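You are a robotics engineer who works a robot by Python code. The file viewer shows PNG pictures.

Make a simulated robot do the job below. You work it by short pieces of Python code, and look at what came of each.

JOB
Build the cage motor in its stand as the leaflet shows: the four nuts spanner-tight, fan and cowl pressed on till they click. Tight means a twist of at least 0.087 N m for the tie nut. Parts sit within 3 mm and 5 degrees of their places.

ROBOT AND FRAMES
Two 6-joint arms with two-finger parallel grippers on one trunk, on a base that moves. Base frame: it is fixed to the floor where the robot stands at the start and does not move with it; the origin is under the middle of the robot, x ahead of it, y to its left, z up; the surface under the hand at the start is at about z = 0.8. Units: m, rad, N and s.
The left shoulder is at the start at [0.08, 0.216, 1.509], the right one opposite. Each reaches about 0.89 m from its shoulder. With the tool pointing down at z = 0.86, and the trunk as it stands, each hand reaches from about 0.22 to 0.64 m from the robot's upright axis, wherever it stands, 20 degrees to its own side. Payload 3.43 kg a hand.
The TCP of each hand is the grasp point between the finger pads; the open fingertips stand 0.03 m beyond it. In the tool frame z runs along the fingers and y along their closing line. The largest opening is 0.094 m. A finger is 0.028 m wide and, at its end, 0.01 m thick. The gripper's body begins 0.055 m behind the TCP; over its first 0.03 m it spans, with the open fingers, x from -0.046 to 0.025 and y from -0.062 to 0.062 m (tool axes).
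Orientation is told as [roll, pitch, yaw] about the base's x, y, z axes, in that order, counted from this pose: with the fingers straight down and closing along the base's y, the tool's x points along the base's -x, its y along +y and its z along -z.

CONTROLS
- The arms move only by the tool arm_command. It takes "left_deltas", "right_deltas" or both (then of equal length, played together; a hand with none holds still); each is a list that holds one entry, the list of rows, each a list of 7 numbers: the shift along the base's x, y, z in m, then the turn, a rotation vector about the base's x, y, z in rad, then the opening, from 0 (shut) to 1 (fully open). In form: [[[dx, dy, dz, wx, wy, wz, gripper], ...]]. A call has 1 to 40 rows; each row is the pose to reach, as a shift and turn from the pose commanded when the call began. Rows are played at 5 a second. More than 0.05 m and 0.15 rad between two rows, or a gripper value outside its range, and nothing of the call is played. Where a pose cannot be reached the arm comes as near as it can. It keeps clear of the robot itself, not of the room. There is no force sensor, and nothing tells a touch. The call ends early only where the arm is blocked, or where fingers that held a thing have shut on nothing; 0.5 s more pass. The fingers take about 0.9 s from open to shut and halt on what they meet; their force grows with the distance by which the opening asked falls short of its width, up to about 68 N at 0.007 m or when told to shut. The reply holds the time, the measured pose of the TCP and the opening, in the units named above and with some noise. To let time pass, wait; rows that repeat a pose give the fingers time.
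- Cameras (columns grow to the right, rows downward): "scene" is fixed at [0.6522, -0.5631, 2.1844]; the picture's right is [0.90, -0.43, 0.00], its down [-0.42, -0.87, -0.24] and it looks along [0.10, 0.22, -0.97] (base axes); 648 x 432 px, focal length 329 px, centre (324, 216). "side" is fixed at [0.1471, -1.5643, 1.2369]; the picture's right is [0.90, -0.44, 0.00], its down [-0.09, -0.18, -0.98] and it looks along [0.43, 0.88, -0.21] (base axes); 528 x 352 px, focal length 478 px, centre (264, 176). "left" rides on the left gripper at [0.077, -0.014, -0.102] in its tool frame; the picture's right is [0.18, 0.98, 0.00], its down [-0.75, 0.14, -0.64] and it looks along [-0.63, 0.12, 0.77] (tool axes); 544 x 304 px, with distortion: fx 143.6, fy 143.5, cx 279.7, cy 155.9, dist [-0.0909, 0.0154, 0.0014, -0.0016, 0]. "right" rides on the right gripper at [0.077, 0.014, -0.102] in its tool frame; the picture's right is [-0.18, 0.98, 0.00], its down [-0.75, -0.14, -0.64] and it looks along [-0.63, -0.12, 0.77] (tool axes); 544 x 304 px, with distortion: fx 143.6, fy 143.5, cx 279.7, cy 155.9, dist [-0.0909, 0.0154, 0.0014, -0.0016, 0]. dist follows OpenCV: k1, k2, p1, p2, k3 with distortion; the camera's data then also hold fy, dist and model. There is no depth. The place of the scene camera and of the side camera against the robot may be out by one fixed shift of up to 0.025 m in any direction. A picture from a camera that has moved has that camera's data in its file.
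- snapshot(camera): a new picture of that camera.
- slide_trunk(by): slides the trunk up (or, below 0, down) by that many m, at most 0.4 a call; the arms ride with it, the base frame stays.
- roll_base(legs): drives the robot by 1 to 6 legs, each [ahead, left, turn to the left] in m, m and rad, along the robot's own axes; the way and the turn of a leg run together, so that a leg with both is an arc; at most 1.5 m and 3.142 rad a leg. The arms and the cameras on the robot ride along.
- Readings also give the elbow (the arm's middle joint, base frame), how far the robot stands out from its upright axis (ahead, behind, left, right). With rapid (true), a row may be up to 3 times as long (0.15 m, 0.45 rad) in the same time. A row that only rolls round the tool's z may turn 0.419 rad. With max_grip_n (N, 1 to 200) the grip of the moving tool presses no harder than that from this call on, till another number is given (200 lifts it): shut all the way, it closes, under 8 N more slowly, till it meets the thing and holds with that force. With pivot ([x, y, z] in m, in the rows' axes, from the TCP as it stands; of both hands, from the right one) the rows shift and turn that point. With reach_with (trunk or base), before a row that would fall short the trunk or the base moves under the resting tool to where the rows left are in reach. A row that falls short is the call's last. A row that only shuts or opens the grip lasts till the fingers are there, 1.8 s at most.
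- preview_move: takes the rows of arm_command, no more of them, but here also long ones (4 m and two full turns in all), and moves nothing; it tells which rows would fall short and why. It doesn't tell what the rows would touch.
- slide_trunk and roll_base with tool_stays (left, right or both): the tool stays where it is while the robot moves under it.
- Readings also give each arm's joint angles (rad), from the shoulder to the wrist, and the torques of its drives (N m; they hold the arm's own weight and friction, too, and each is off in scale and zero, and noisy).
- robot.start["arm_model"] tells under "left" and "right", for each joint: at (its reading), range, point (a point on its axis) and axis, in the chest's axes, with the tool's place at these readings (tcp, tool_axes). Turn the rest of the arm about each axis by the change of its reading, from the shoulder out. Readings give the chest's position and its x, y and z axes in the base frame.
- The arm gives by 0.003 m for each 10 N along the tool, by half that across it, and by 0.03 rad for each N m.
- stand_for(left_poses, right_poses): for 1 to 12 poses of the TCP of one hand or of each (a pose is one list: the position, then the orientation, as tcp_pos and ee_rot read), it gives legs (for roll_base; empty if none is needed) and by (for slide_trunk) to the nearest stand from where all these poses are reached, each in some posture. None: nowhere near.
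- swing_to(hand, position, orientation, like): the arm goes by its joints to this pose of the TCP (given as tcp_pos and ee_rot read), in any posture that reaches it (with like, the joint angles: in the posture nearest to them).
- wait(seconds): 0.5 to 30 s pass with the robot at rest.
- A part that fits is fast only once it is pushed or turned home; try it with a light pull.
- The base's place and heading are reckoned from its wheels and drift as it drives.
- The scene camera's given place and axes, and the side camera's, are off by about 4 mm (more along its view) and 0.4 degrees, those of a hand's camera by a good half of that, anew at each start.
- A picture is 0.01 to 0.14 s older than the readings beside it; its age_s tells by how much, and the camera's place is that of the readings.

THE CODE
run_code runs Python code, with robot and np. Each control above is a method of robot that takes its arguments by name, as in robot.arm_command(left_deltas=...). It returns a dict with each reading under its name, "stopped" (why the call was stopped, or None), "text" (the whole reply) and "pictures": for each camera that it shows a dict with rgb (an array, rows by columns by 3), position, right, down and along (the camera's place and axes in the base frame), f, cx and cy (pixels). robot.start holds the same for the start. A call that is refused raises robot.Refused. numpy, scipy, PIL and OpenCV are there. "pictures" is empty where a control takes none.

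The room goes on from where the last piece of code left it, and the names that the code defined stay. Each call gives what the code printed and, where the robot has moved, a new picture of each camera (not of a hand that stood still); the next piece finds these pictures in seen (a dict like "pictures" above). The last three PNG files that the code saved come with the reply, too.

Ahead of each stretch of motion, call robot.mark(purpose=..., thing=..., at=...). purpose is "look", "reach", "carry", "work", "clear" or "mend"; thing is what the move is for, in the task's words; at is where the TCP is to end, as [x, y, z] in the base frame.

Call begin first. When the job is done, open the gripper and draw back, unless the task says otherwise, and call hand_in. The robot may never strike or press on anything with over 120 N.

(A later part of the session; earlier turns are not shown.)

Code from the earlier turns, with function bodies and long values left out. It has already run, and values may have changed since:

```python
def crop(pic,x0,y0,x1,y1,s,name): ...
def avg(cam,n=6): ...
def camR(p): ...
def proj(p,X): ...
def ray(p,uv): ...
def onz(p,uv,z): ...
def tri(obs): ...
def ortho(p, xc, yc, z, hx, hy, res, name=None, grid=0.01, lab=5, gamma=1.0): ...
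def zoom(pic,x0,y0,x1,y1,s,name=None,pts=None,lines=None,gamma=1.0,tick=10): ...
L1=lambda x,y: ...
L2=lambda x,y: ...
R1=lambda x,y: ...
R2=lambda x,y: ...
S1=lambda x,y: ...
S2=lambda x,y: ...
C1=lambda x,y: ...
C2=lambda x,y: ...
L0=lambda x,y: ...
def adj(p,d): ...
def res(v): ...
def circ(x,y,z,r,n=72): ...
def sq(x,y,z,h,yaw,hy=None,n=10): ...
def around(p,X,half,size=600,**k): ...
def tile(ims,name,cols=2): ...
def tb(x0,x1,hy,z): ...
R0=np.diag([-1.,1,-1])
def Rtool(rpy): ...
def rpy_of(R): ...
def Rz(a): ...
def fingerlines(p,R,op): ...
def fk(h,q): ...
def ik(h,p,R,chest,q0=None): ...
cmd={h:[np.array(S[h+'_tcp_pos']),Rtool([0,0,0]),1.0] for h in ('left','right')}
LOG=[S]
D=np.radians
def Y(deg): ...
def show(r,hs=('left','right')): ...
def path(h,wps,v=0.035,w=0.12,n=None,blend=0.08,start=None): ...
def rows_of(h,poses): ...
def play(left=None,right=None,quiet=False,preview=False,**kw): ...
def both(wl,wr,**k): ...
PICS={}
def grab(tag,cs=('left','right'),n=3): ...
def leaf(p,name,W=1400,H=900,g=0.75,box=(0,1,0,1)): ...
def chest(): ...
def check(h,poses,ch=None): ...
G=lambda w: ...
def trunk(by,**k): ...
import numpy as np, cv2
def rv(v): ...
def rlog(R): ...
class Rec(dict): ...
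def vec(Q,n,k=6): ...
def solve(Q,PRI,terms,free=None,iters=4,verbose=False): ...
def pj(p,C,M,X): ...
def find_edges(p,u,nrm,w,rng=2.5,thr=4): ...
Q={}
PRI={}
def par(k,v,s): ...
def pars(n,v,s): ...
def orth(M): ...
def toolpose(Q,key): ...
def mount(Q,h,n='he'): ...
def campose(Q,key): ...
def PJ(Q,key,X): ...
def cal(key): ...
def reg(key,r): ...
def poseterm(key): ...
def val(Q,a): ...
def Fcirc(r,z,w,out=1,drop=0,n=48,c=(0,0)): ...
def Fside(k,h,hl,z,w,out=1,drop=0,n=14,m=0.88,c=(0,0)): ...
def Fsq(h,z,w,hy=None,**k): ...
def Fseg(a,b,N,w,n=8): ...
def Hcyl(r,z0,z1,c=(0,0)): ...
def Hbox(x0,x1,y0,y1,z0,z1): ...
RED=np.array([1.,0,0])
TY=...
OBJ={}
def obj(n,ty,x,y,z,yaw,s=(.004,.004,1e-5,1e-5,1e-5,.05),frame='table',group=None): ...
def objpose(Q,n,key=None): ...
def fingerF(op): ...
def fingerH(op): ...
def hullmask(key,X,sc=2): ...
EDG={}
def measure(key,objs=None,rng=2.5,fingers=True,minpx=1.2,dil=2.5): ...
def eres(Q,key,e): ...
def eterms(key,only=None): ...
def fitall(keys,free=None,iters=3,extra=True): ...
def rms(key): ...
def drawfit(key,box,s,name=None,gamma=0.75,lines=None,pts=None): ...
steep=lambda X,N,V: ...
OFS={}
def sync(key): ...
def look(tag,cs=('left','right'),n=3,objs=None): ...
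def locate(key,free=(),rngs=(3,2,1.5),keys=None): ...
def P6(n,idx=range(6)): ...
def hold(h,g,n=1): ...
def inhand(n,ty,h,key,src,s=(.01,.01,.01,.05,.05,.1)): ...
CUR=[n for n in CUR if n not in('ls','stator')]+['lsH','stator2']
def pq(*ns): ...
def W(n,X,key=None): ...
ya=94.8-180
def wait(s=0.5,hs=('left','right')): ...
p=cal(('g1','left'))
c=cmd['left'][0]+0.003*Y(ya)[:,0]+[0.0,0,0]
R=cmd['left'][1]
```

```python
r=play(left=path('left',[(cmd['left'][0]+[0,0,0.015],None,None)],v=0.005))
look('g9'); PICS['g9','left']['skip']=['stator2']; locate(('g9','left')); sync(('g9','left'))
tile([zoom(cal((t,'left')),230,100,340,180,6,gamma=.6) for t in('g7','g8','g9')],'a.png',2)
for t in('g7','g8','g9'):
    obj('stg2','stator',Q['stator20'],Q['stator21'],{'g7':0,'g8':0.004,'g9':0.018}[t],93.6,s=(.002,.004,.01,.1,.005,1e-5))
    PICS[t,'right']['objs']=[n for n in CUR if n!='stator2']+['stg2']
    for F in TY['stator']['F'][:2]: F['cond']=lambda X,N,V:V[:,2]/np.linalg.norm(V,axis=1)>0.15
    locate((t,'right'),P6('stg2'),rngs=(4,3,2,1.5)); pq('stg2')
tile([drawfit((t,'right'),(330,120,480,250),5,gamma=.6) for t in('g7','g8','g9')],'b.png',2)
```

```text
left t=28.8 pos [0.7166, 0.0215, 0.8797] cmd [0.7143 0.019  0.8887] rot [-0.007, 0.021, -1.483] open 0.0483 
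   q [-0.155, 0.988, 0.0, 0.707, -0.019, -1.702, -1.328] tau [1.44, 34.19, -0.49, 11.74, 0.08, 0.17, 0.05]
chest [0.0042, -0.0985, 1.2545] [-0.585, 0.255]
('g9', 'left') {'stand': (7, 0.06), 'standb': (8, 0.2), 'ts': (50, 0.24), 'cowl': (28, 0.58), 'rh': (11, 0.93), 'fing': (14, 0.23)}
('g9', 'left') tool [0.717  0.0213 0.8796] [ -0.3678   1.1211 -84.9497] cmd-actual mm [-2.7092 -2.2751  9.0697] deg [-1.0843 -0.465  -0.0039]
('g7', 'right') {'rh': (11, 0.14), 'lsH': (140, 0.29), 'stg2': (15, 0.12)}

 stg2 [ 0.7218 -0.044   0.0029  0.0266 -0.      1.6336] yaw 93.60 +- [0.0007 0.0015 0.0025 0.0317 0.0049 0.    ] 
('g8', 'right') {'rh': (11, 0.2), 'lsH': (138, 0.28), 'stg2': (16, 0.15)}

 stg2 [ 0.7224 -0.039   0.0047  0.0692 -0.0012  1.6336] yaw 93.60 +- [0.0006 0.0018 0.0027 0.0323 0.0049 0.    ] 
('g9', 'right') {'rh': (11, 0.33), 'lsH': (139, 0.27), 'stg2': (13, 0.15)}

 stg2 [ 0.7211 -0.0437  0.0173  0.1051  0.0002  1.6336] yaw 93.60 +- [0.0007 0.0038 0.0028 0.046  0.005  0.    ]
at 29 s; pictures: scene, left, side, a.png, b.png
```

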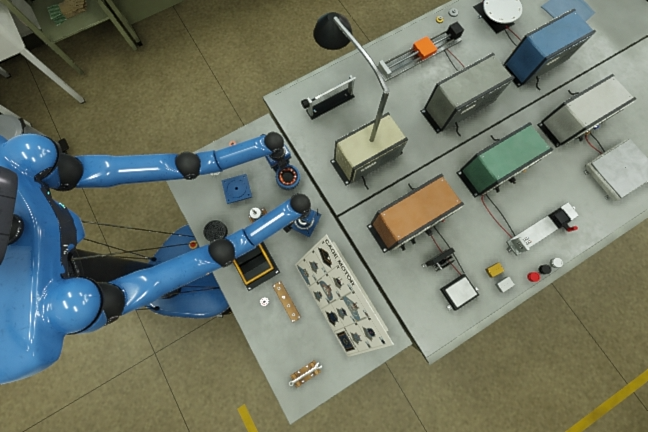

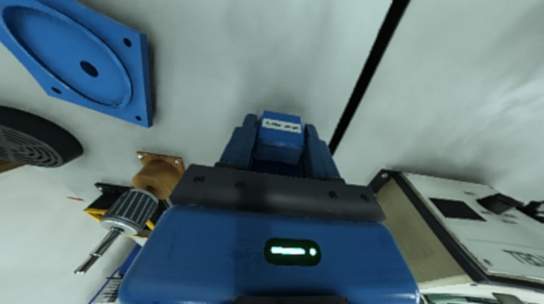

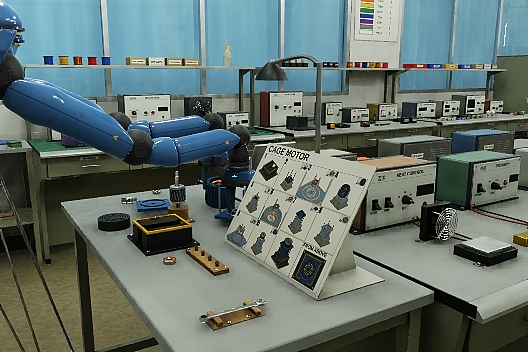

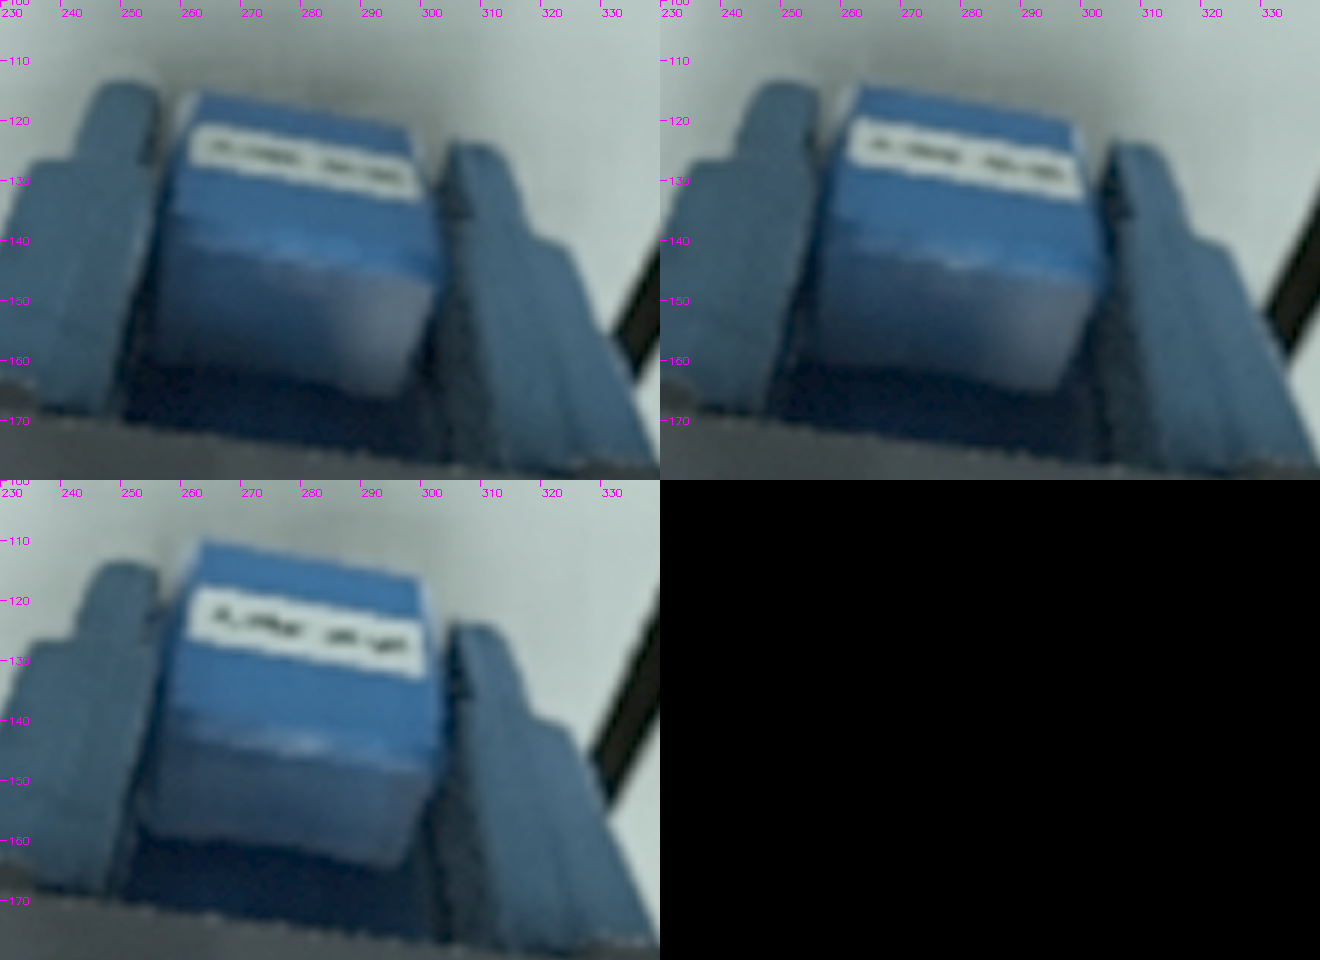

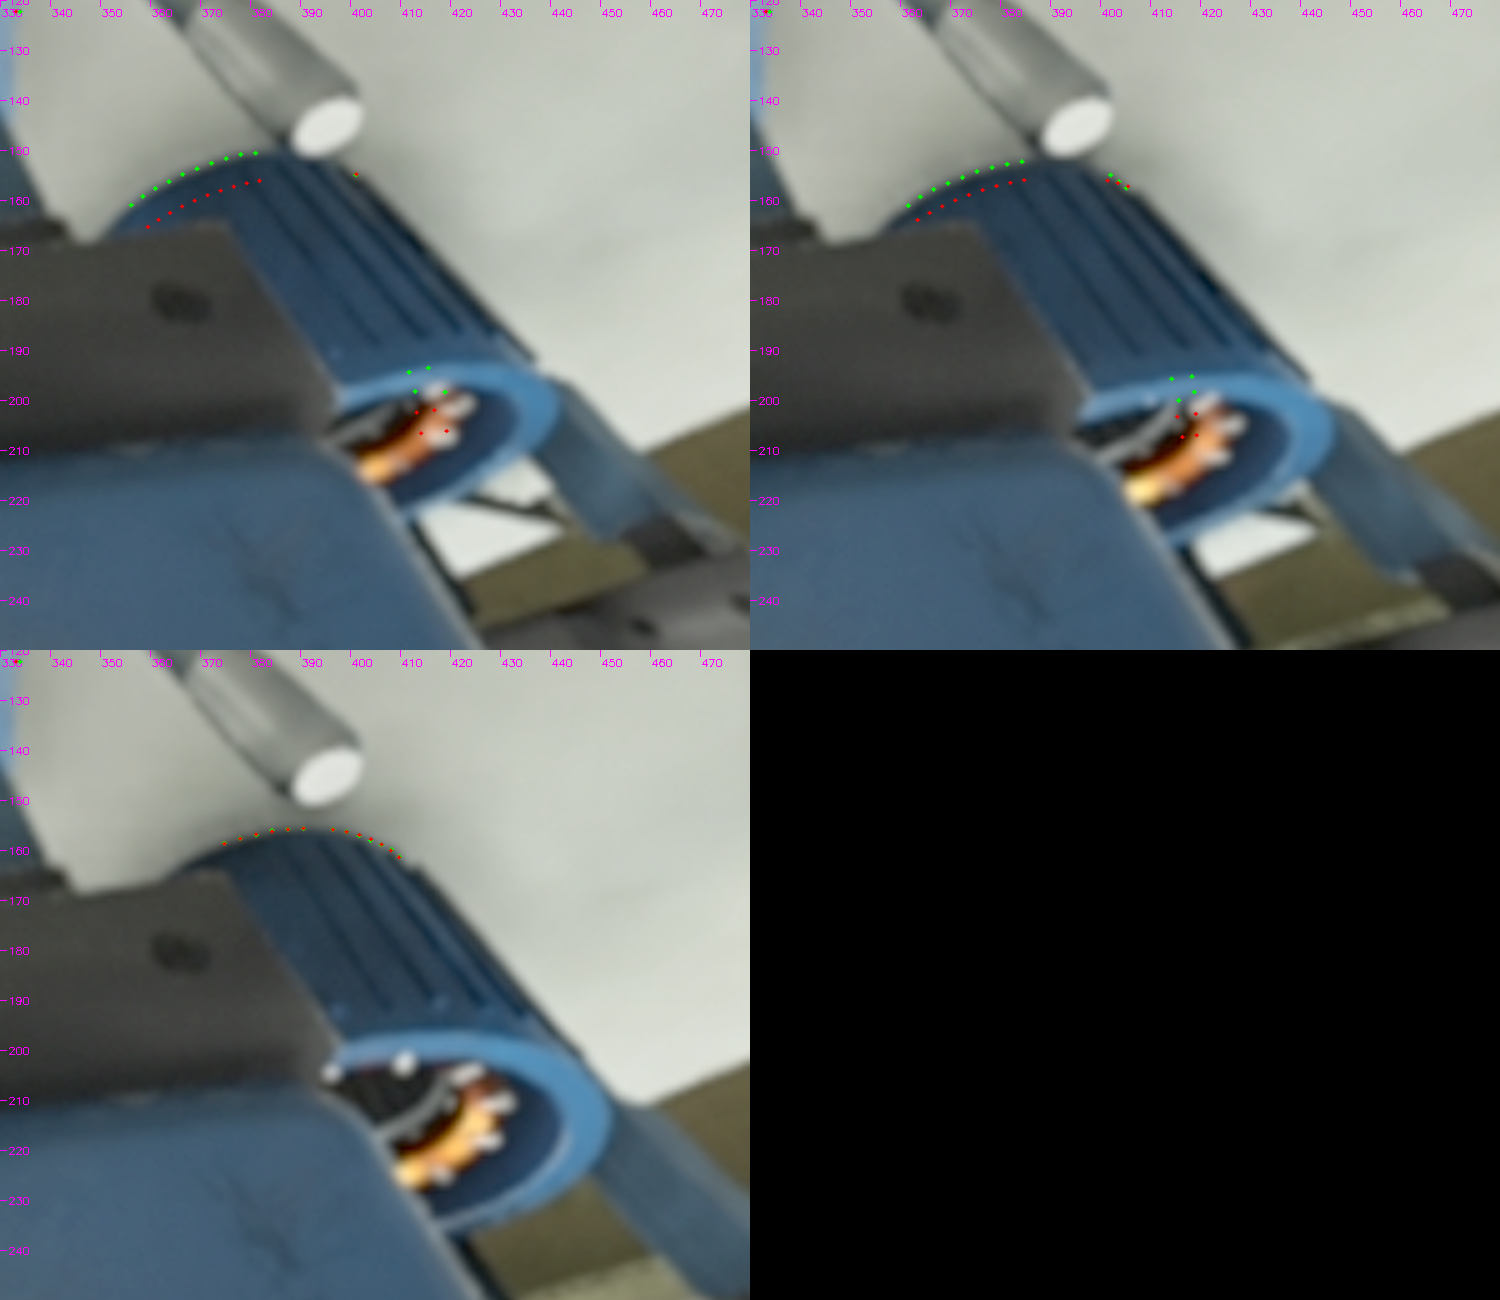

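```python
import inspect
_old=hullmask
def fingerH(op):
    H=[Hbox(-.025,.025,-.05,.05,-.085,-.055),Hbox(-.025,.025,-.05,.05,-.115,-.085)]
    for s in (1,-1):
        ys=sorted([s*op/2,s*(op/2+.011)]); H.append(Hbox(-.014,.014,*ys,0,.03))
        ys=sorted([s*op/2,s*(op/2+.019)]); H.append(Hbox(-.0145,.0145,*ys,-.06,.006))
    return H
def measure(key,objs=None,rng=2.5,fingers=True,minpx=1.2,dil=2.5):
    p=PICS[key]; objs=objs if objs is not None else p['objs']; p['objs']=list(objs); C,M=campose(Q,key); out=[]
    poses={n:objpose(Q,n,key) for n in objs}; h,w=p['rgb'].shape[:2]; Z=np.zeros((h*2,w*2),np.uint8)
    if key[1] not in cmd: dil=1.2
    ker=cv2.getStructuringElement(cv2.MORPH_ELLIPSE,(int(dil*4)+1,)*2)
    mk={n:sum([hullmask(key,H@poses[n][1].T+poses[n][0]) for H in TY[OBJ[n]['ty']]['H']],Z) for n in objs}
    gm=Z.copy()
    for hh in cmd:
        if hh in p.get('nomask',()): continue
        if (key[0],hh) in PICS and 'tp' in PICS[key[0],hh]: t,R=toolpose(Q,(key[0],hh))
        else: t,R=np.array(p['rd'][hh+'_tcp_pos']),Rtool(p['rd'][hh+'_ee_rot'])
        for H in fingerH(p['rd'][hh+'_opening']): gm|=hullmask(key,H@R.T+t)
        if hh!=key[1]:
            for H in (Hbox(-.046,.035,-.04,.04,-.25,-.06),Hbox(.03,.115,-.035,.035,-.135,-.09)): gm|=hullmask(key,H@R.T+t)
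    jobs=[]
    for n in objs:
        ty=TY[OBJ[n]['ty']]; m=gm.copy()
        for o in objs:
            if OBJ[o]['group']!=OBJ[n]['group'] and OBJ[o].get('layer',0)>=OBJ[n].get('layer',0): m|=(mk[o]>0).astype(np.uint8)
        ms=m.copy()
        for H in ty['selfH']: ms|=hullmask(key,H@poses[n][1].T+poses[n][0])
        m=cv2.dilate(m,ker); ms=cv2.dilate(ms,ker)
        jobs+=[(n,i,F,(lambda Q,n=n:objpose(Q,n,key)),m if F.get('noself') else ms) for i,F in enumerate(ty['F']) if (n,i) not in p.get('skip',()) and n not in p.get('skip',())]
    if fingers and key[1] in cmd and p['op']>0.04 and not p.get('nofing'): jobs+=[('fing',i,F,(lambda Q:toolpose(Q,key)),cv2.dilate(sum([mk[o] for o in objs],Z),ker)) for i,F in enumerate(fingerF(p['op']))]
    for n,i,F,posef,m in jobs:
        t,R=posef(Q); X,N,T_=F['g'](Q,F['s']); Xw=X@R.T+t; Nw=N@R.T; Tw=T_@R.T
        V=C-Xw; cs=(Nw*V).sum(1)/np.linalg.norm(V,axis=1); vis=cs>0; ok=np.ones(len(X),bool); dr=np.zeros(len(X))
        if F['drop'] is None: ok&=~vis
        elif F['drop']=='vis': ok&=cs>0.02
        elif F['drop']!=0: dr=vis*1.; Xw=Xw-np.outer(dr*val(Q,F['drop']),R[:,2])
        if 'cond' in F: ok&=F['cond'](Xw,Nw,V)
        u=PJ(Q,key,Xw); tu=PJ(Q,key,Xw+1e-4*Tw)-u; nu=PJ(Q,key,Xw+1e-4*Nw)-u
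        tu/=np.linalg.norm(tu,axis=1,keepdims=True)+1e-12; nr=np.stack([-tu[:,1],tu[:,0]],1); nr*=np.sign((nr*nu).sum(1))[:,None]
        ok&=(u[:,0]>4)&(u[:,0]<w-5)&(u[:,1]>4)&(u[:,1]<h-5)&((Xw-C)@M[2]>0.02)
        ok[ok]&=m[(u[ok,1]*2+.5).astype(int),(u[ok,0]*2+.5).astype(int)]==0
        last=None
        for j in np.where(ok)[0]:
            if last is not None and np.linalg.norm(u[j]-last)<minpx: ok[j]=False
            else: last=u[j]
        if ok.sum()==0: continue
        off,good,st=find_edges(p,u[ok],nr[ok],F['w'],rng,thr=F.get('thr',4)); idx=np.where(ok)[0][good]
        if len(idx): out.append(dict(n=n,i=i,F=F,posef=posef,s=F['s'][idx],dr=dr[idx],u=u[idx]+nr[idx]*off[good,None],nr=nr[idx],st=st[good]))
    EDG[key]=out; return out
look('g9',('side',),4)
obj('stg2','stator',Q['stator20'],Q['stator21']+0.008,0.01,93.6,s=(.003,.01,.01,.2,.01,1e-5)); Q['stg23']=0.17
for c in('right','side'): PICS['g9',c]['objs']=[n for n in CUR if n!='stator2']+['stg2']; PICS['g9',c]['nomask']=['left']
PICS['g9','side']['skip']=['lsH']
locate(None,P6('stg2'),rngs=(4,3,2,1.5),keys=[('g9','right'),('g9','side')]); pq('stg2')
tile([drawfit(('g9','right'),(340,140,470,250),6,gamma=.6),drawfit(('g9','side'),(190,165,255,220),12,gamma=.6)],'a.png',2)
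for r in LOG: print(r['t'],r['left_joint angles'],r['left_joint torques'],r['left_opening'])
```

```text
('g9', 'right') {'rh': (11, 0.25), 'lsH': (139, 0.27), 'stg2': (59, 0.35)}
('g9', 'side') {'stand': (38, 0.23), 'standb': (28, 0.11), 'ts': (27, 0.44), 'cowl': (40, 0.2), 'nb': (8, 0.06), 'rh': (4, 0.94), 'stg2': (30, 0.41)}

 stg2 [ 0.7221 -0.03    0.0108  0.219   0.0151  1.6336] yaw 93.60 +- [0.0003 0.0011 0.0005 0.0059 0.0043 0.    ] 
0.0 [-0.452, 0.475, 0.0, 1.529, 0.0, -2.004, 0.452] [1.15, 16.33, -0.08, 5.86, -0.35, 0.11, 0.08] 0.0942
1.9 [-0.454, 0.475, 0.0, 1.529, 0.0, -2.004, 0.452] [1.32, 16.27, -0.49, 6.22, -0.39, 0.12, 0.06] 0.0942
4.7 [-0.351, 0.632, 0.0, 1.3, 0.0, -1.934, -0.438] [1.08, 19.45, -0.17, 5.72, -0.29, 0.15, 0.13] 0.0942
7.3 [-0.257, 0.899, 0.0, 0.953, -0.003, -1.854, -1.312] [0.95, 21.53, -0.67, 6.6, -0.38, 0.16, 0.07] 0.049
10.6 [-0.257, 0.899, 0.0, 0.956, -0.003, -1.857, -1.311] [0.73, 21.2, -0.19, 6.33, -0.33, 0.25, 0.04] 0.049
12.4 [-0.262, 0.897, 0.0, 0.7, -0.002, -1.599, -1.248] [1.53, 21.63, -0.61, 6.14, -0.4, 0.08, 0.07] 0.049
13.7 [-0.262, 0.894, 0.0, 0.705, -0.003, -1.599, -1.243] [0.43, 21.19, -0.46, 5.35, -0.05, 0.03, -0.1] 0.0296
16.0 [-0.262, 0.88, 0.0, 0.812, -0.002, -1.672, -1.244] [2.11, 18.39, -0.62, 4.44, -0.68, 0.73, 0.02] 0.0276
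18.8 [-0.154, 0.995, 0.0, 0.714, -0.003, -1.707, -1.344] [1.3, 22.2, -0.44, 6.96, -0.34, 0.13, 0.1] 0.0644
20.1 [-0.154, 0.997, 0.0, 0.712, -0.003, -1.707, -1.346] [1.42, 22.25, -0.38, 5.64, -0.3, 0.22, 0.05] 0.0644
21.9 [-0.155, 0.984, 0.0, 0.637, -0.002, -1.616, -1.325] [0.79, 23.11, -0.48, 5.79, -0.27, 0.21, 0.05] 0.0586
23.1 [-0.155, 0.988, 0.0, 0.632, -0.002, -1.616, -1.326] [0.09, 22.1, -0.47, 5.59, 0.1, -0.16, 0.07] 0.0485
23.6 [-0.155, 0.988, 0.0, 0.632, -0.002, -1.616, -1.326] [0.27, 21.73, -0.43, 5.55, 0.12, -0.2, 0.11] 0.0485
25.7 [-0.15, 0.993, 0.0, 0.618, 0.0, -1.611, -1.333] [1.15, 23.72, -0.67, 7.71, -0.33, 0.6, 0.27] 0.0484
27.2 [-0.155, 0.988, 0.0, 0.66, -0.021, -1.653, -1.328] [1.8, 33.5, -0.03, 11.66, 0.04, 0.25, 0.07] 0.0485
28.8 [-0.155, 0.988, 0.0, 0.707, -0.019, -1.702, -1.328] [1.44, 34.19, -0.49, 11.74, 0.08, 0.17, 0.05] 0.0483
at 29 s; pictures: a.png
```

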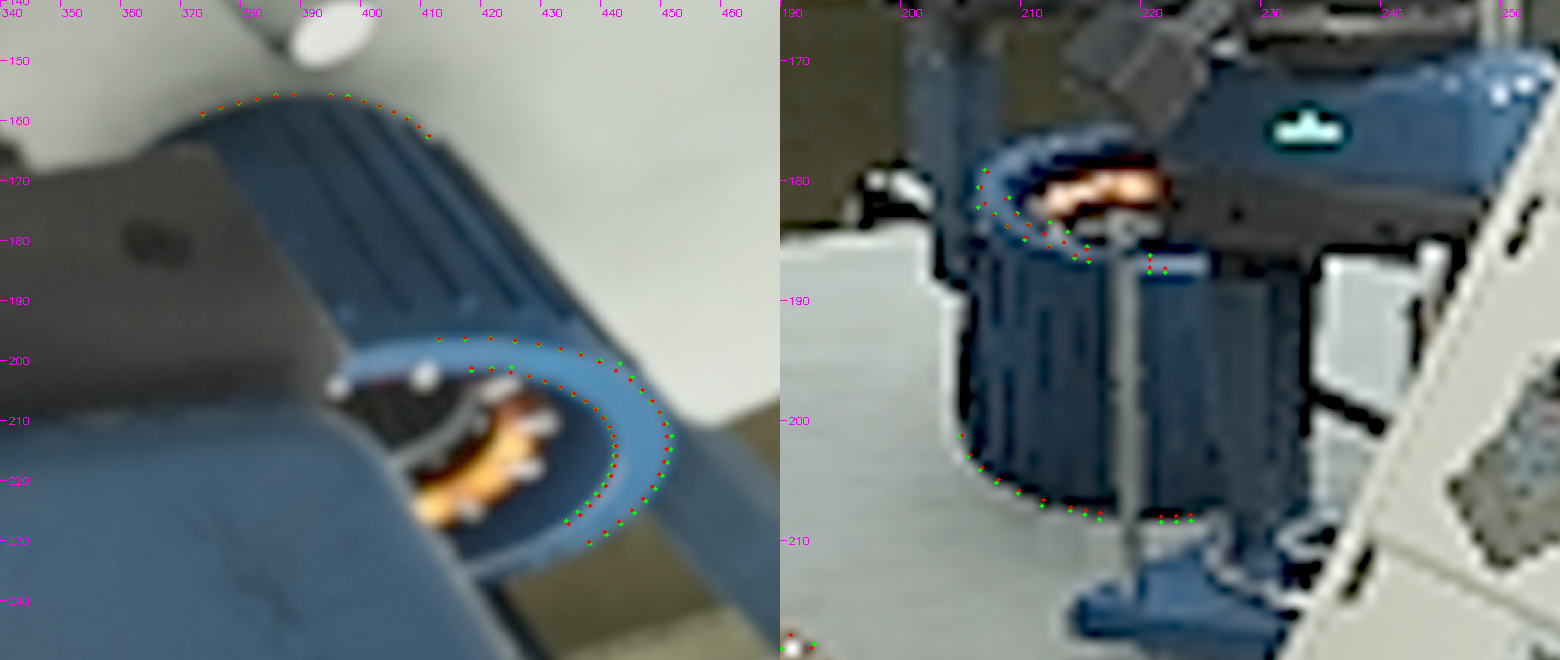

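```python
robot.mark(purpose='mend',thing='stator',at=[0.716,0.026,0.832])
ps=path('left',[(cmd['left'][0]+[0,0.002,-0.031],None,None)],v=0.008)
r=play(left=ps+[(ps[-1][0],ps[-1][1],G(0.060))])
look('g10',('left','right','scene')); PICS['g10','left']['skip']=['stator2']; locate(('g10','left')); sync(('g10','left'))
PICS['g10','right']['nomask']=['left']
locate(None,P6('stator2',(0,1)),rngs=(4,3,2,1.5),keys=[('g10','right'),('g10','scene')]); pq('stator2')
tile([zoom(cal((t,'left')),230,100,340,180,6,gamma=.6) for t in('g7','g10')]+[drawfit(('g10','right'),(340,140,470,250),5,gamma=.6)],'a.png',2)
```

```text
left t=31.8 pos [0.7154, 0.0233, 0.8588] cmd [0.7143 0.021  0.8577] rot [-0.004, 0.001, -1.482] open 0.0599 
   q [-0.145, 0.99, 0.0, 0.628, 0.002, -1.621, -1.335] tau [1.38, 22.69, -0.27, 6.22, -0.35, 0.13, 0.04]
chest [0.0, -0.0982, 1.2534] [-0.585, 0.255]
('g10', 'left') {'stand': (7, 0.24), 'standb': (8, 0.15), 'ts': (45, 0.21), 'cowl': (23, 0.82), 'rh': (11, 1.3), 'fing': (20, 0.43)}
('g10', 'left') tool [0.7156 0.0235 0.8575] [ -0.3038  -0.0454 -84.8838] cmd-actual mm [-1.2716 -2.4842  0.2062] deg [ 0.0721 -0.2986 -0.0661]
('g10', 'right') {'rh': (11, 0.13), 'lsH': (139, 0.29), 'stator2': (49, 0.31)}
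('g10', 'scene') {'stand': (42, 0.08), 'standb': (37, 0.18), 'ts': (42, 0.28), 'cowl': (39, 0.17), 'nb': (24, 0.12), 'rh': (14, 0.39), 'b1': (5, 0.34), 'b2': (5, 0.19), 'lsH': (19, 0.15), 'stator2': (57, 0.31)}

 stator2 [ 0.7242 -0.0391  0.      0.      0.      1.6546] yaw 94.80 +- [0.0002 0.0004 0.0004 0.0054 0.0047 0.0032]
at 32 s; pictures: scene, left, side, a.png
```

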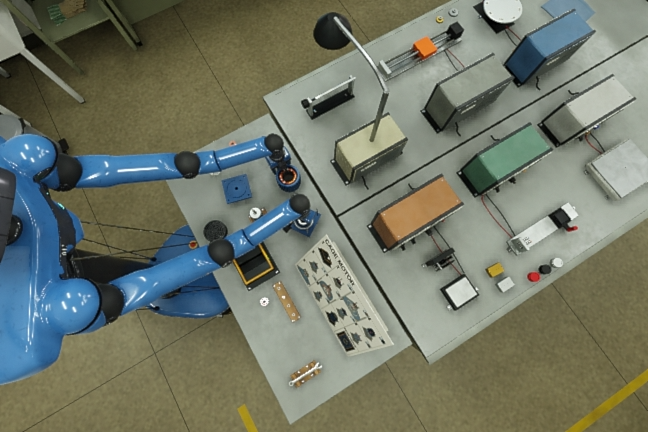

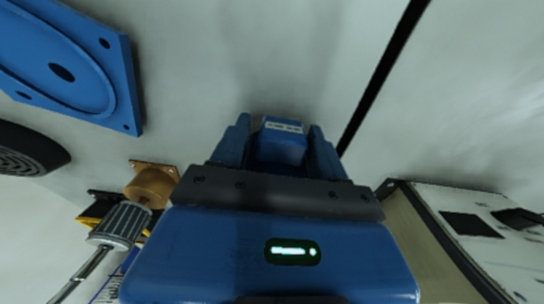

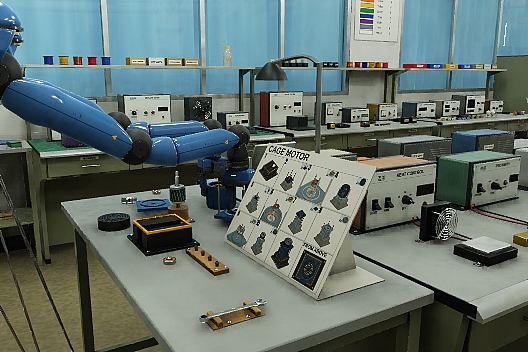

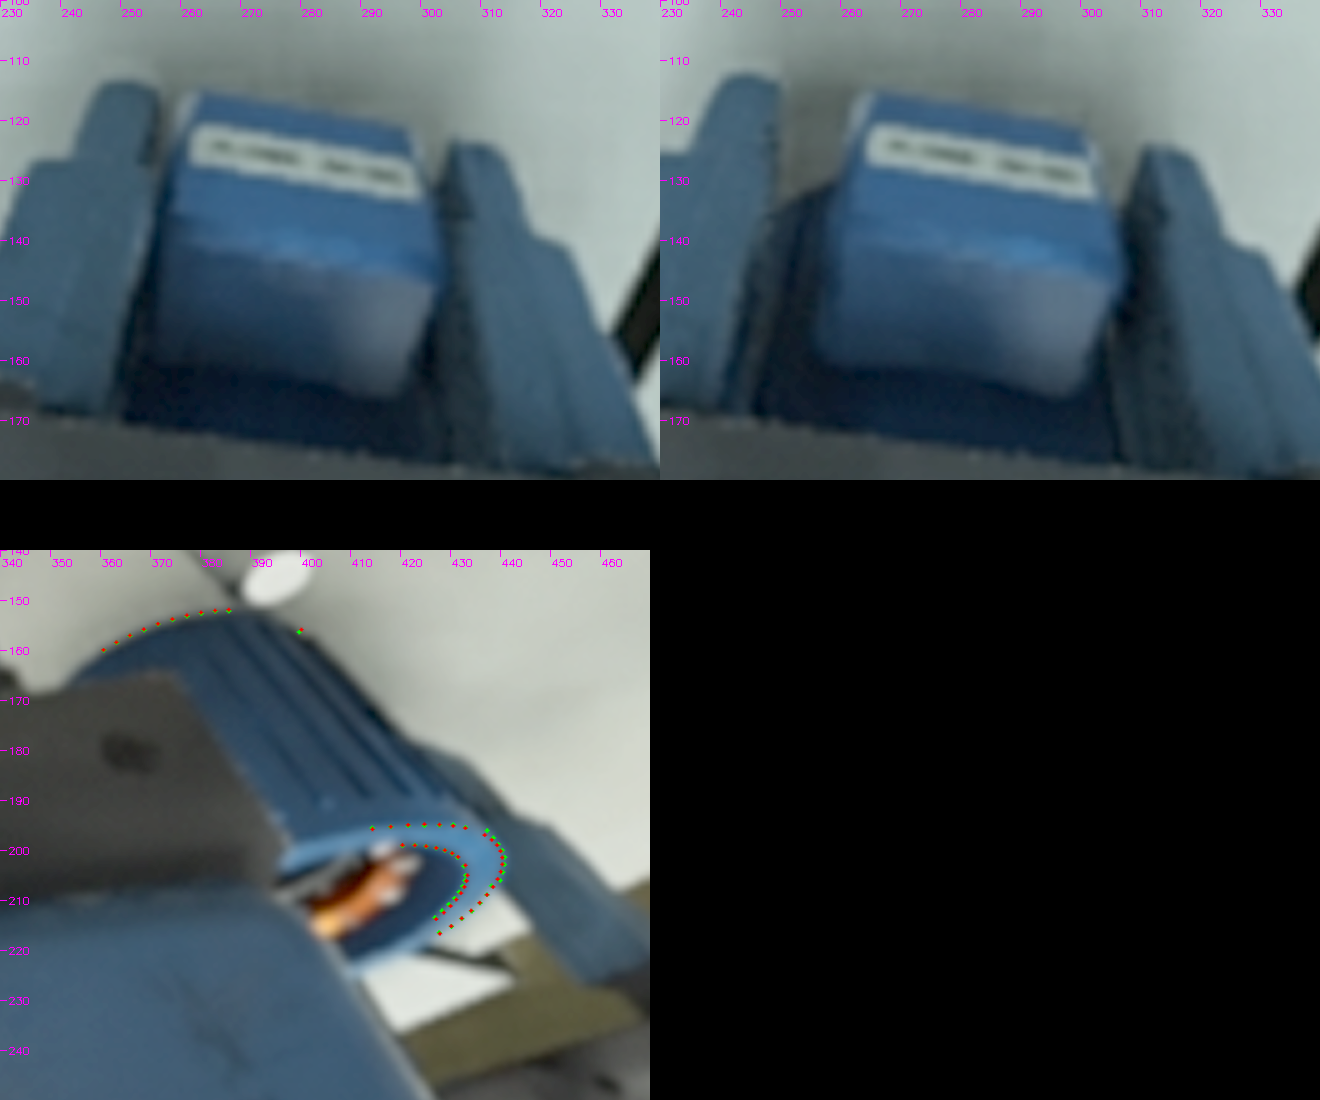

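```python
Q['stator20'],Q['stator21'],Q['stator25']=0.724,-0.040,D(95.0)
st=objpose(Q,'stator2')[0]; er=np.array([np.cos(D(95)),np.sin(D(95)),0]); ez=np.array([0,0,1.]); th=D(15)
xt=np.cos(th)*er-np.sin(th)*ez; zt=-np.sin(th)*er-np.cos(th)*ez; Rl=np.stack([xt,np.cross(zt,xt),zt],1)
pl=st+0.0462*er+0.0105*ez-Rl@[-0.0135,0,0.03]; print(pl,np.degrees(rpy_of(Rl)))
OFS['left']=np.array([-0.0012,-0.0022,0.001])
ps=path('left',[(pl+OFS['left'],Rl,G(0.060))],v=0.01,w=0.07)
check('left',ps); r=play(left=ps)
look('g11'); PICS['g11','left']['skip']=['stator2']; locate(('g11','left')); sync(('g11','left'))
r=play(left=hold('left',0.0))
look('g12'); PICS['g12','left']['skip']=['stator2']; locate(('g12','left')); sync(('g12','left'))
tile([zoom(cal((t,'left')),220,90,350,190,5,gamma=.55) for t in('g11','g12')],'a.png',2)
```

```text
[0.7182 0.0267 0.836 ] [ -0. -15. -85.]
left rows 6 max err 0.0 min margin 0.393 at 0 min elbow 0.62 last q [-0.0589  0.9495  0.      0.6189  0.2591 -1.5309 -1.4301]
left t=33.3 pos [0.718, 0.026, 0.8367] cmd [0.717  0.0245 0.837 ] rot [0.001, -0.261, -1.484] open 0.0599 
   q [-0.059, 0.944, 0.0, 0.632, 0.258, -1.534, -1.426] tau [1.15, 22.07, -0.34, 6.48, 0.06, 0.18, -0.01]
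chest [0.0, -0.098, 1.2534] [-0.585, 0.255]
('g11', 'left') {'stand': (10, 0.48), 'standb': (9, 0.35), 'ts': (24, 0.22), 'cowl': (21, 0.73), 'rh': (12, 1.23), 'fing': (11, 0.33)}
('g11', 'left') tool [0.7177 0.0267 0.8359] [  0.0691 -14.9596 -85.035 ] cmd-actual mm [-0.7757 -2.1542  1.1298] deg [-0.0461  0.063   0.0172]
left t=34.8 pos [0.7183, 0.0263, 0.8368] cmd [0.717  0.0245 0.837 ] rot [-0.001, -0.259, -1.482] open 0.048 
   q [-0.059, 0.946, 0.0, 0.627, 0.258, -1.534, -1.428] tau [-0.27, 23.46, -0.35, 4.36, 0.67, -0.22, -0.04]
chest [0.0002, -0.0979, 1.2535] [-0.585, 0.255]
('g12', 'left') {'stand': (11, 0.61), 'standb': (9, 0.34), 'ts': (28, 0.16), 'cowl': (21, 0.87), 'rh': (11, 1.06), 'fing': (12, 0.2)}
('g12', 'left') tool [0.7181 0.027  0.8361] [ -0.0365 -14.9061 -84.9773] cmd-actual mm [-1.1434 -2.4116  0.9576] deg [-0.0905 -0.0433 -0.0133]
at 35 s; pictures: scene, left, side, a.png
```

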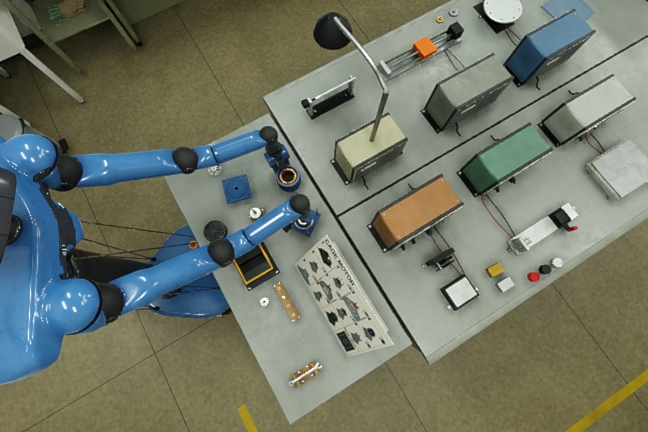

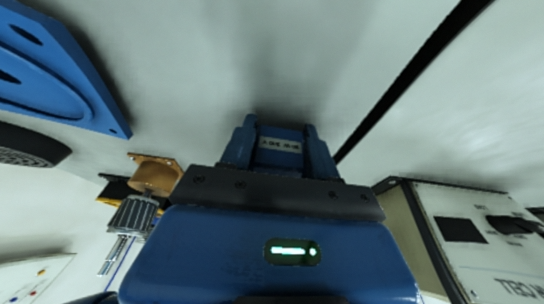

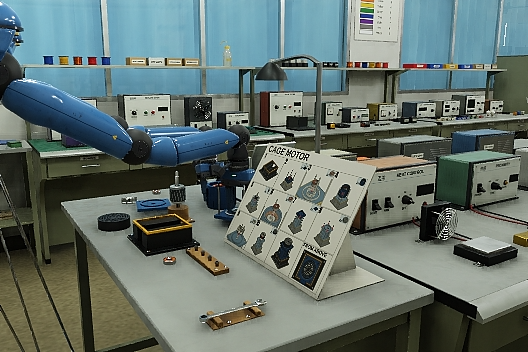

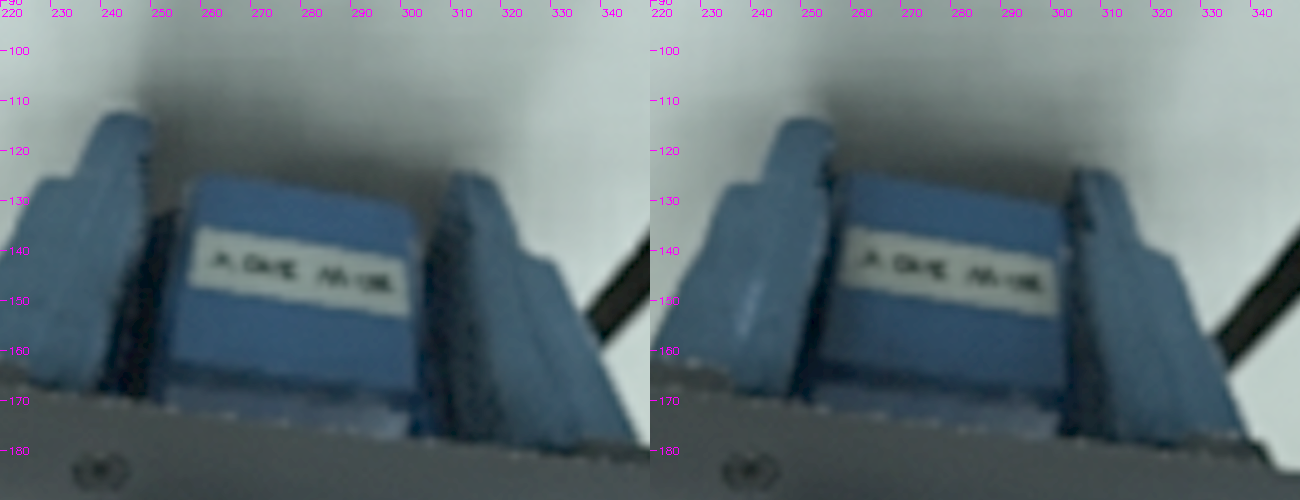

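```python
robot.mark(purpose='carry',thing='lower end shield (stator picked up early)',at=[0.444,-0.312,0.893])
R2_=Rtool([0,D(-18),D(-85)])
r=play(left=path('left',[(cmd['left'][0]+[0,0,0.025],R2_,None)],v=0.006))
look('g13',('left','right','side','scene')); PICS['g13','left']['skip']=['stator2']; locate(('g13','left')); sync(('g13','left'))
obj('stg2','stator',Q['stator20'],Q['stator21']+0.002,0.017,95,s=(.003,.01,.01,.2,.01,1e-5))
for c in('right','side','scene'): PICS['g13',c]['objs']=[n for n in CUR if n!='stator2']+['stg2']; PICS['g13',c]['nomask']=['left']
PICS['g13','side']['skip']=['lsH']
locate(None,P6('stg2'),rngs=(4,3,2,1.5),keys=[('g13','right'),('g13','side'),('g13','scene')]); pq('stg2')
tile([zoom(cal((t,'left')),220,90,350,190,5,gamma=.55) for t in('g12','g13')]+[drawfit(('g13','right'),(340,140,470,250),5,gamma=.6),drawfit(('g13','side'),(190,165,255,220),10,gamma=.6)],'a.png',2)
```

```text
left t=36.9 pos [0.7197, 0.0295, 0.86] cmd [0.717  0.0245 0.862 ] rot [-0.002, -0.296, -1.482] open 0.048 
   q [-0.047, 0.927, 0.0, 0.738, 0.291, -1.62, -1.414] tau [0.86, 36.47, -0.09, 12.6, 2.5, 0.68, 0.06]
chest [0.0039, -0.0979, 1.2539] [-0.585, 0.255]
('g13', 'left') {'stand': (11, 0.41), 'standb': (9, 0.27), 'ts': (43, 0.22), 'cowl': (26, 0.84), 'rh': (14, 1.22), 'fing': (9, 0.23)}
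('g13', 'left') tool [0.7194 0.0283 0.8587] [ -0.1744 -16.9912 -84.9333] cmd-actual mm [-2.3915 -3.7166  3.3261] deg [-0.9903 -0.2542 -0.0143]
('g13', 'right') {'rh': (11, 0.16), 'lsH': (139, 0.28), 'stg2': (25, 1.05)}
('g13', 'side') {'stand': (38, 0.24), 'standb': (28, 0.1), 'ts': (27, 0.44), 'cowl': (40, 0.19), 'nb': (8, 0.05), 'rh': (4, 0.96), 'stg2': (12, 0.47)}
('g13', 'scene') {'stand': (42, 0.08), 'standb': (37, 0.18), 'ts': (40, 0.26), 'cowl': (40, 0.16), 'nb': (23, 0.12), 'rh': (15, 0.49), 'b1': (5, 0.34), 'lsH': (19, 0.13), 'stg2': (84, 0.21)}

 stg2 [ 0.7273 -0.0371  0.0205 -0.002  -0.0216  1.6581] yaw 95.00 +- [0.0004 0.0009 0.0005 0.0087 0.005  0.    ]
at 37 s; pictures: scene, left, side, a.png
```

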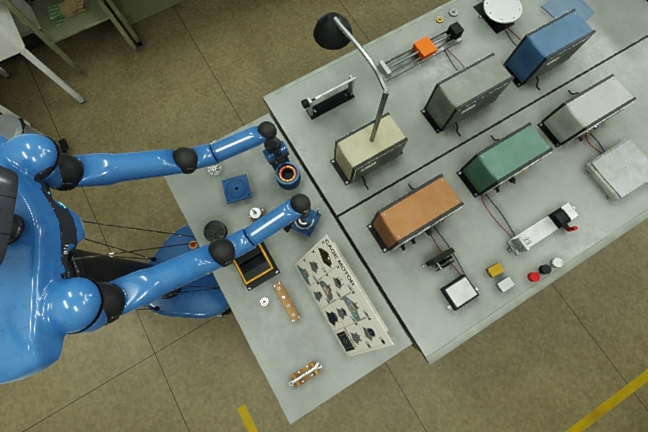

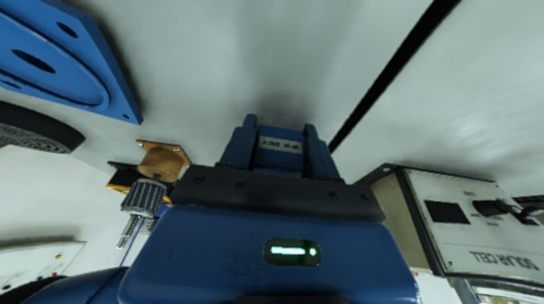

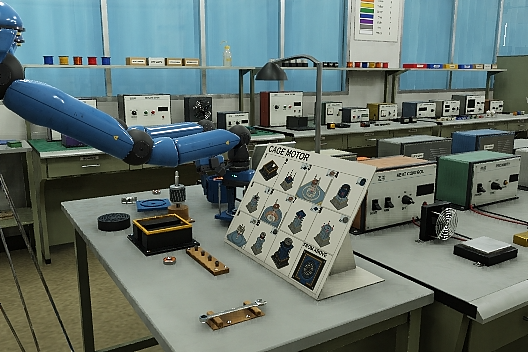

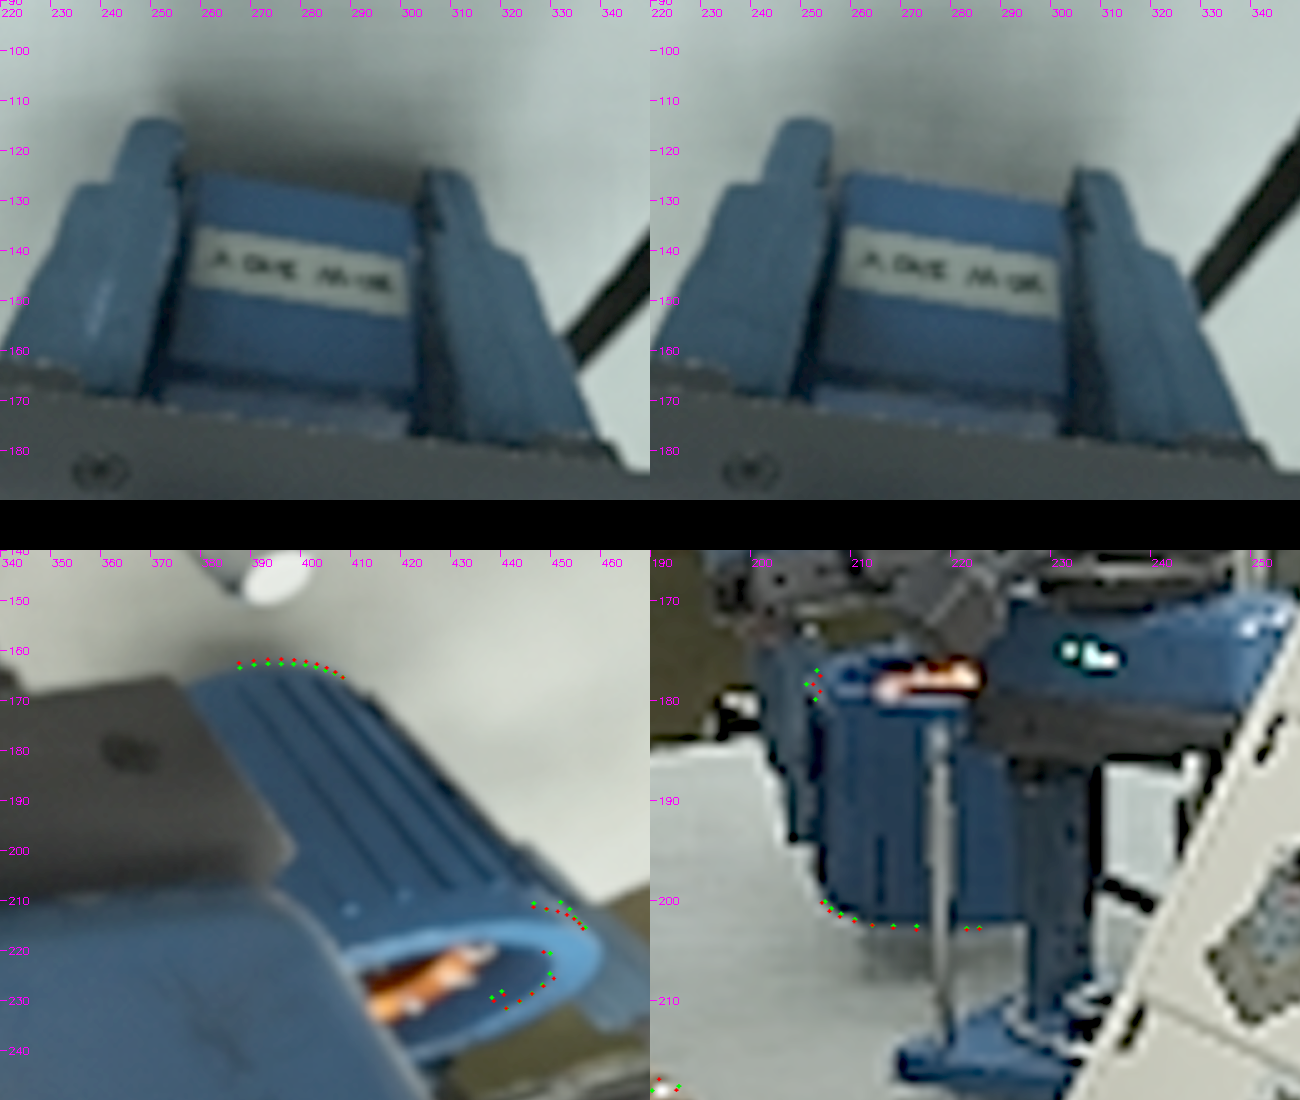

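```python
def shift(a,b,box,mode=cv2.MOTION_AFFINE):
    x0,y0,x1,y1=box; f=lambda p:np.log(p['f32'].mean(2)+5).astype(np.float32)
    Wm=np.array([[1,0,x0],[0,1,y0]],np.float32)
    cc,Wm=cv2.findTransformECC(f(a)[y0:y1,x0:x1],f(b),Wm,mode,(3,200,1e-6),None,1)
    c=np.array([[(x1-x0)/2,0,1],[(x1-x0)/2,y1-y0,1],[0,(y1-y0)/2,1],[x1-x0,(y1-y0)/2,1]])
    return round(cc,3),(c@Wm.T-c[:,:2]-[x0,y0]).round(2).tolist()
LB=(259,131,300,160)
print(shift(PICS['g12','left'],PICS['g13','left'],LB))
r=trunk(0.255)
look('c1'); print(shift(PICS['g13','left'],PICS['c1','left'],LB)); print(shift(PICS['g3','right'],PICS['c1','right'],(250,85,312,155)))
```

```text
(0.979, [[-1.27, -0.55], [1.37, 0.79], [0.34, 0.22], [-0.24, 0.02]])
left t=40.4 pos [0.72, 0.0292, 1.1133] cmd [0.717  0.0245 1.117 ] rot [-0.003, -0.313, -1.484] open 0.048 
   q [-0.04, 0.927, 0.0, 0.735, 0.311, -1.616, -1.422] tau [1.13, 35.72, -0.44, 12.89, 2.54, 0.51, 0.08]
right t=40.4 pos [0.7084, -0.2333, 1.1153] cmd [ 0.7032 -0.2356  1.1163] rot [0.003, 0.005, 0.66] open 0.0436 
   q [-0.127, 0.918, 0.0, 0.789, 0.0, -1.707, -0.532] tau [-0.42, 26.62, 0.53, 11.28, 0.11, -0.3, 0.0]
chest [0.0054, -0.0971, 1.5071] [-0.84, 0.0]
(0.994, [[0.91, 0.3], [-1.32, -0.33], [-0.4, -0.09], [-0.01, 0.06]])
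(0.894, [[-0.02, -0.26], [0.1, 0.17], [0.15, -0.12], [-0.07, 0.02]])
at 40 s; pictures: scene, right, left, side
```

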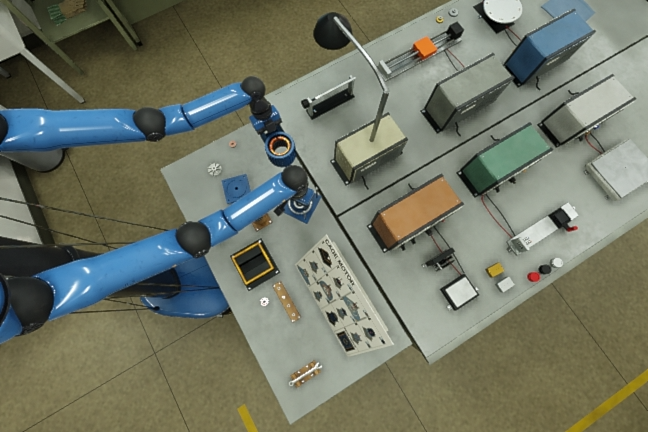

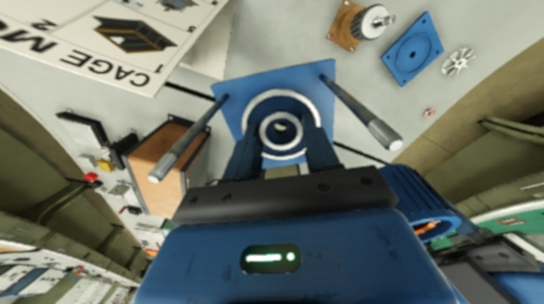

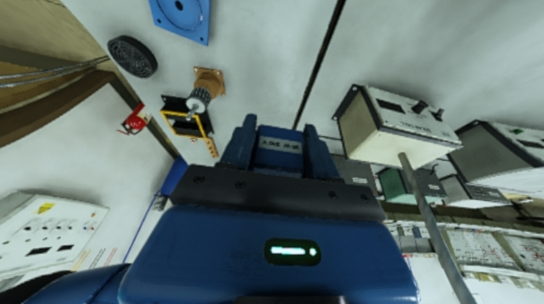

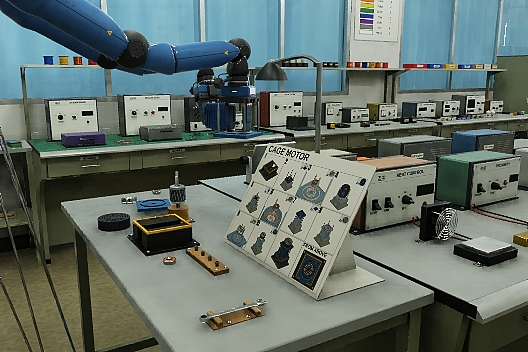

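```python
for k,v in dict(lx=0.0742,ly=0.0195,lz0=0.032,lz1=0.044,lbz=0.020).items(): par(k,v,0.002)
LW=[-.6,-.4,0]
labF=[Fseg(lambda Q:[Q['lx'],-0.016,Q['lz0']],lambda Q:[Q['lx'],0.016,Q['lz0']],[0,0,-1],LW,n=16),Fseg(lambda Q:[Q['lx'],-0.016,Q['lz1']],lambda Q:[Q['lx'],0.016,Q['lz1']],[0,0,1],LW,n=16),
      Fseg(lambda Q:[Q['lx'],Q['ly'],0.035],lambda Q:[Q['lx'],Q['ly'],0.042],[0,1,0],LW,n=5),Fseg(lambda Q:[Q['lx'],-Q['ly'],0.035],lambda Q:[Q['lx'],-Q['ly'],0.042],[0,-1,0],LW,n=5),
      Fseg(lambda Q:[Q['lx'],-0.016,Q['lbz']],lambda Q:[Q['lx'],0.016,Q['lbz']],[0,0,-1],RED,n=16)]
TY['label']=dict(F=labF,H=[],selfH=[])
inhand('stH','stator','left',('g12','left'),'stator2'); Q['stH1']=0; PRI['stH1']=(0,0.001)
OBJ['lab']=dict(OBJ['stH'],ty='label')
def labpos(tag):
    k=(tag,'left'); sv=PICS[k]['objs'],EDG.get(k); measure(k,['lab'],3,fingers=False,dil=0.5); eterms(k)
    o=[round(float(np.median(eres(Q,k,e))),2) for e in EDG[k]]; PICS[k]['objs']=sv[0]; EDG[k]=sv[1] or []; print(tag,'label edges',o)
for t in('g12','g13','c1'): labpos(t)
CUR=[n for n in CUR if n!='stator2']+['stH']
def target(n,h,p,Rw):
    """tool pose that puts the held object n at p, Rw"""
    v=vec(Q,OBJ[n]['pn']); Rl=rv([v[3],v[4],0])@rv([0,0,v[5]]); RR=Rw@Rl.T; return np.array(p)-RR@v[:3],RR@R0
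sp,sR=objpose(Q,'stand'); p,R=target('lsH','right',sp+[0,0,0.064],sR); print(p,np.degrees(rpy_of(R)))
OFS['right']=np.array([-0.004,-0.002,0.0])
ps=path('right',[([0.56,-0.275,1.02],Y(18),None),(p+OFS['right']+[0,0,0.04],R,None),(p+OFS['right'],None,None)],v=0.03)
check('right',ps); r=play(right=ps)
look('p1'); labpos('p1'); locate(('p1','right'),P6('lsH')); sync(('p1','right')); pq('lsH')
def rel(n,m,key):
    a,Ra=objpose(Q,n,key); b,Rb=objpose(Q,m,key); print(n,'vs',m,'d(mm, base axes)',((a-b)*1000).round(2),'rot deg',np.degrees(rlog(Ra@Rb.T)).round(2)); return a-b,rlog(Ra@Rb.T)
rel('lsH','stand',('p1','right'))
drawfit(('p1','right'),(130,10,430,200),5,'a.png')
```

```text
g12 label edges [0.01, -0.37, 1.53]
g13 label edges [-0.15, -0.73, 1.42, -1.61]
c1 label edges [-0.16, -0.77, 1.51, -1.52]
[ 0.4436 -0.3121  0.9085] [-0.1736  0.1317  5.5172]
right rows 15 max err 0.0 min margin 0.18 at 5 min elbow 0.86 last q [-0.0083  0.0142  0.      1.5721 -0.0031 -1.5886 -0.0879]
right t=44.7 pos [0.4424, -0.3124, 0.9118] cmd [ 0.4396 -0.3141  0.9085] rot [-0.002, 0.005, 0.095] open 0.0436 
   q [-0.005, 0.014, 0.0, 1.585, -0.003, -1.599, -0.093] tau [-0.76, 11.16, 0.53, 11.48, 0.0, -0.25, 0.04]
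chest [0.004, -0.097, 1.507] [-0.84, 0.0]
p1 label edges [-0.13, -0.75, 1.47, -1.5]
('p1', 'right') {'stand': (1, 1.59), 'standb': (25, 0.4), 'ts': (52, 0.22), 'cowl': (23, 0.24), 'nb': (11, 0.31), 'rh': (8, 0.26), 'b1': (10, 0.25), 'lsH': (136, 0.25)}
('p1', 'right') tool [ 0.4423 -0.3127  0.9112] [-0.1849  0.1852  5.5819] cmd-actual mm [-2.7208 -1.4726 -2.7262] deg [ 0.0164 -0.0522 -0.0648]

 lsH [ 0.0003  0.0002 -0.0442  0.0008  0.0056  0.0245] yaw 1.40 +- [0.0001 0.0001 0.0002 0.0063 0.0041 0.0047] 
lsH vs stand d(mm, base axes) [-1.53 -0.37 66.92] rot deg [-0.18  0.49  1.73]
at 45 s; pictures: scene, right, side, a.png
```

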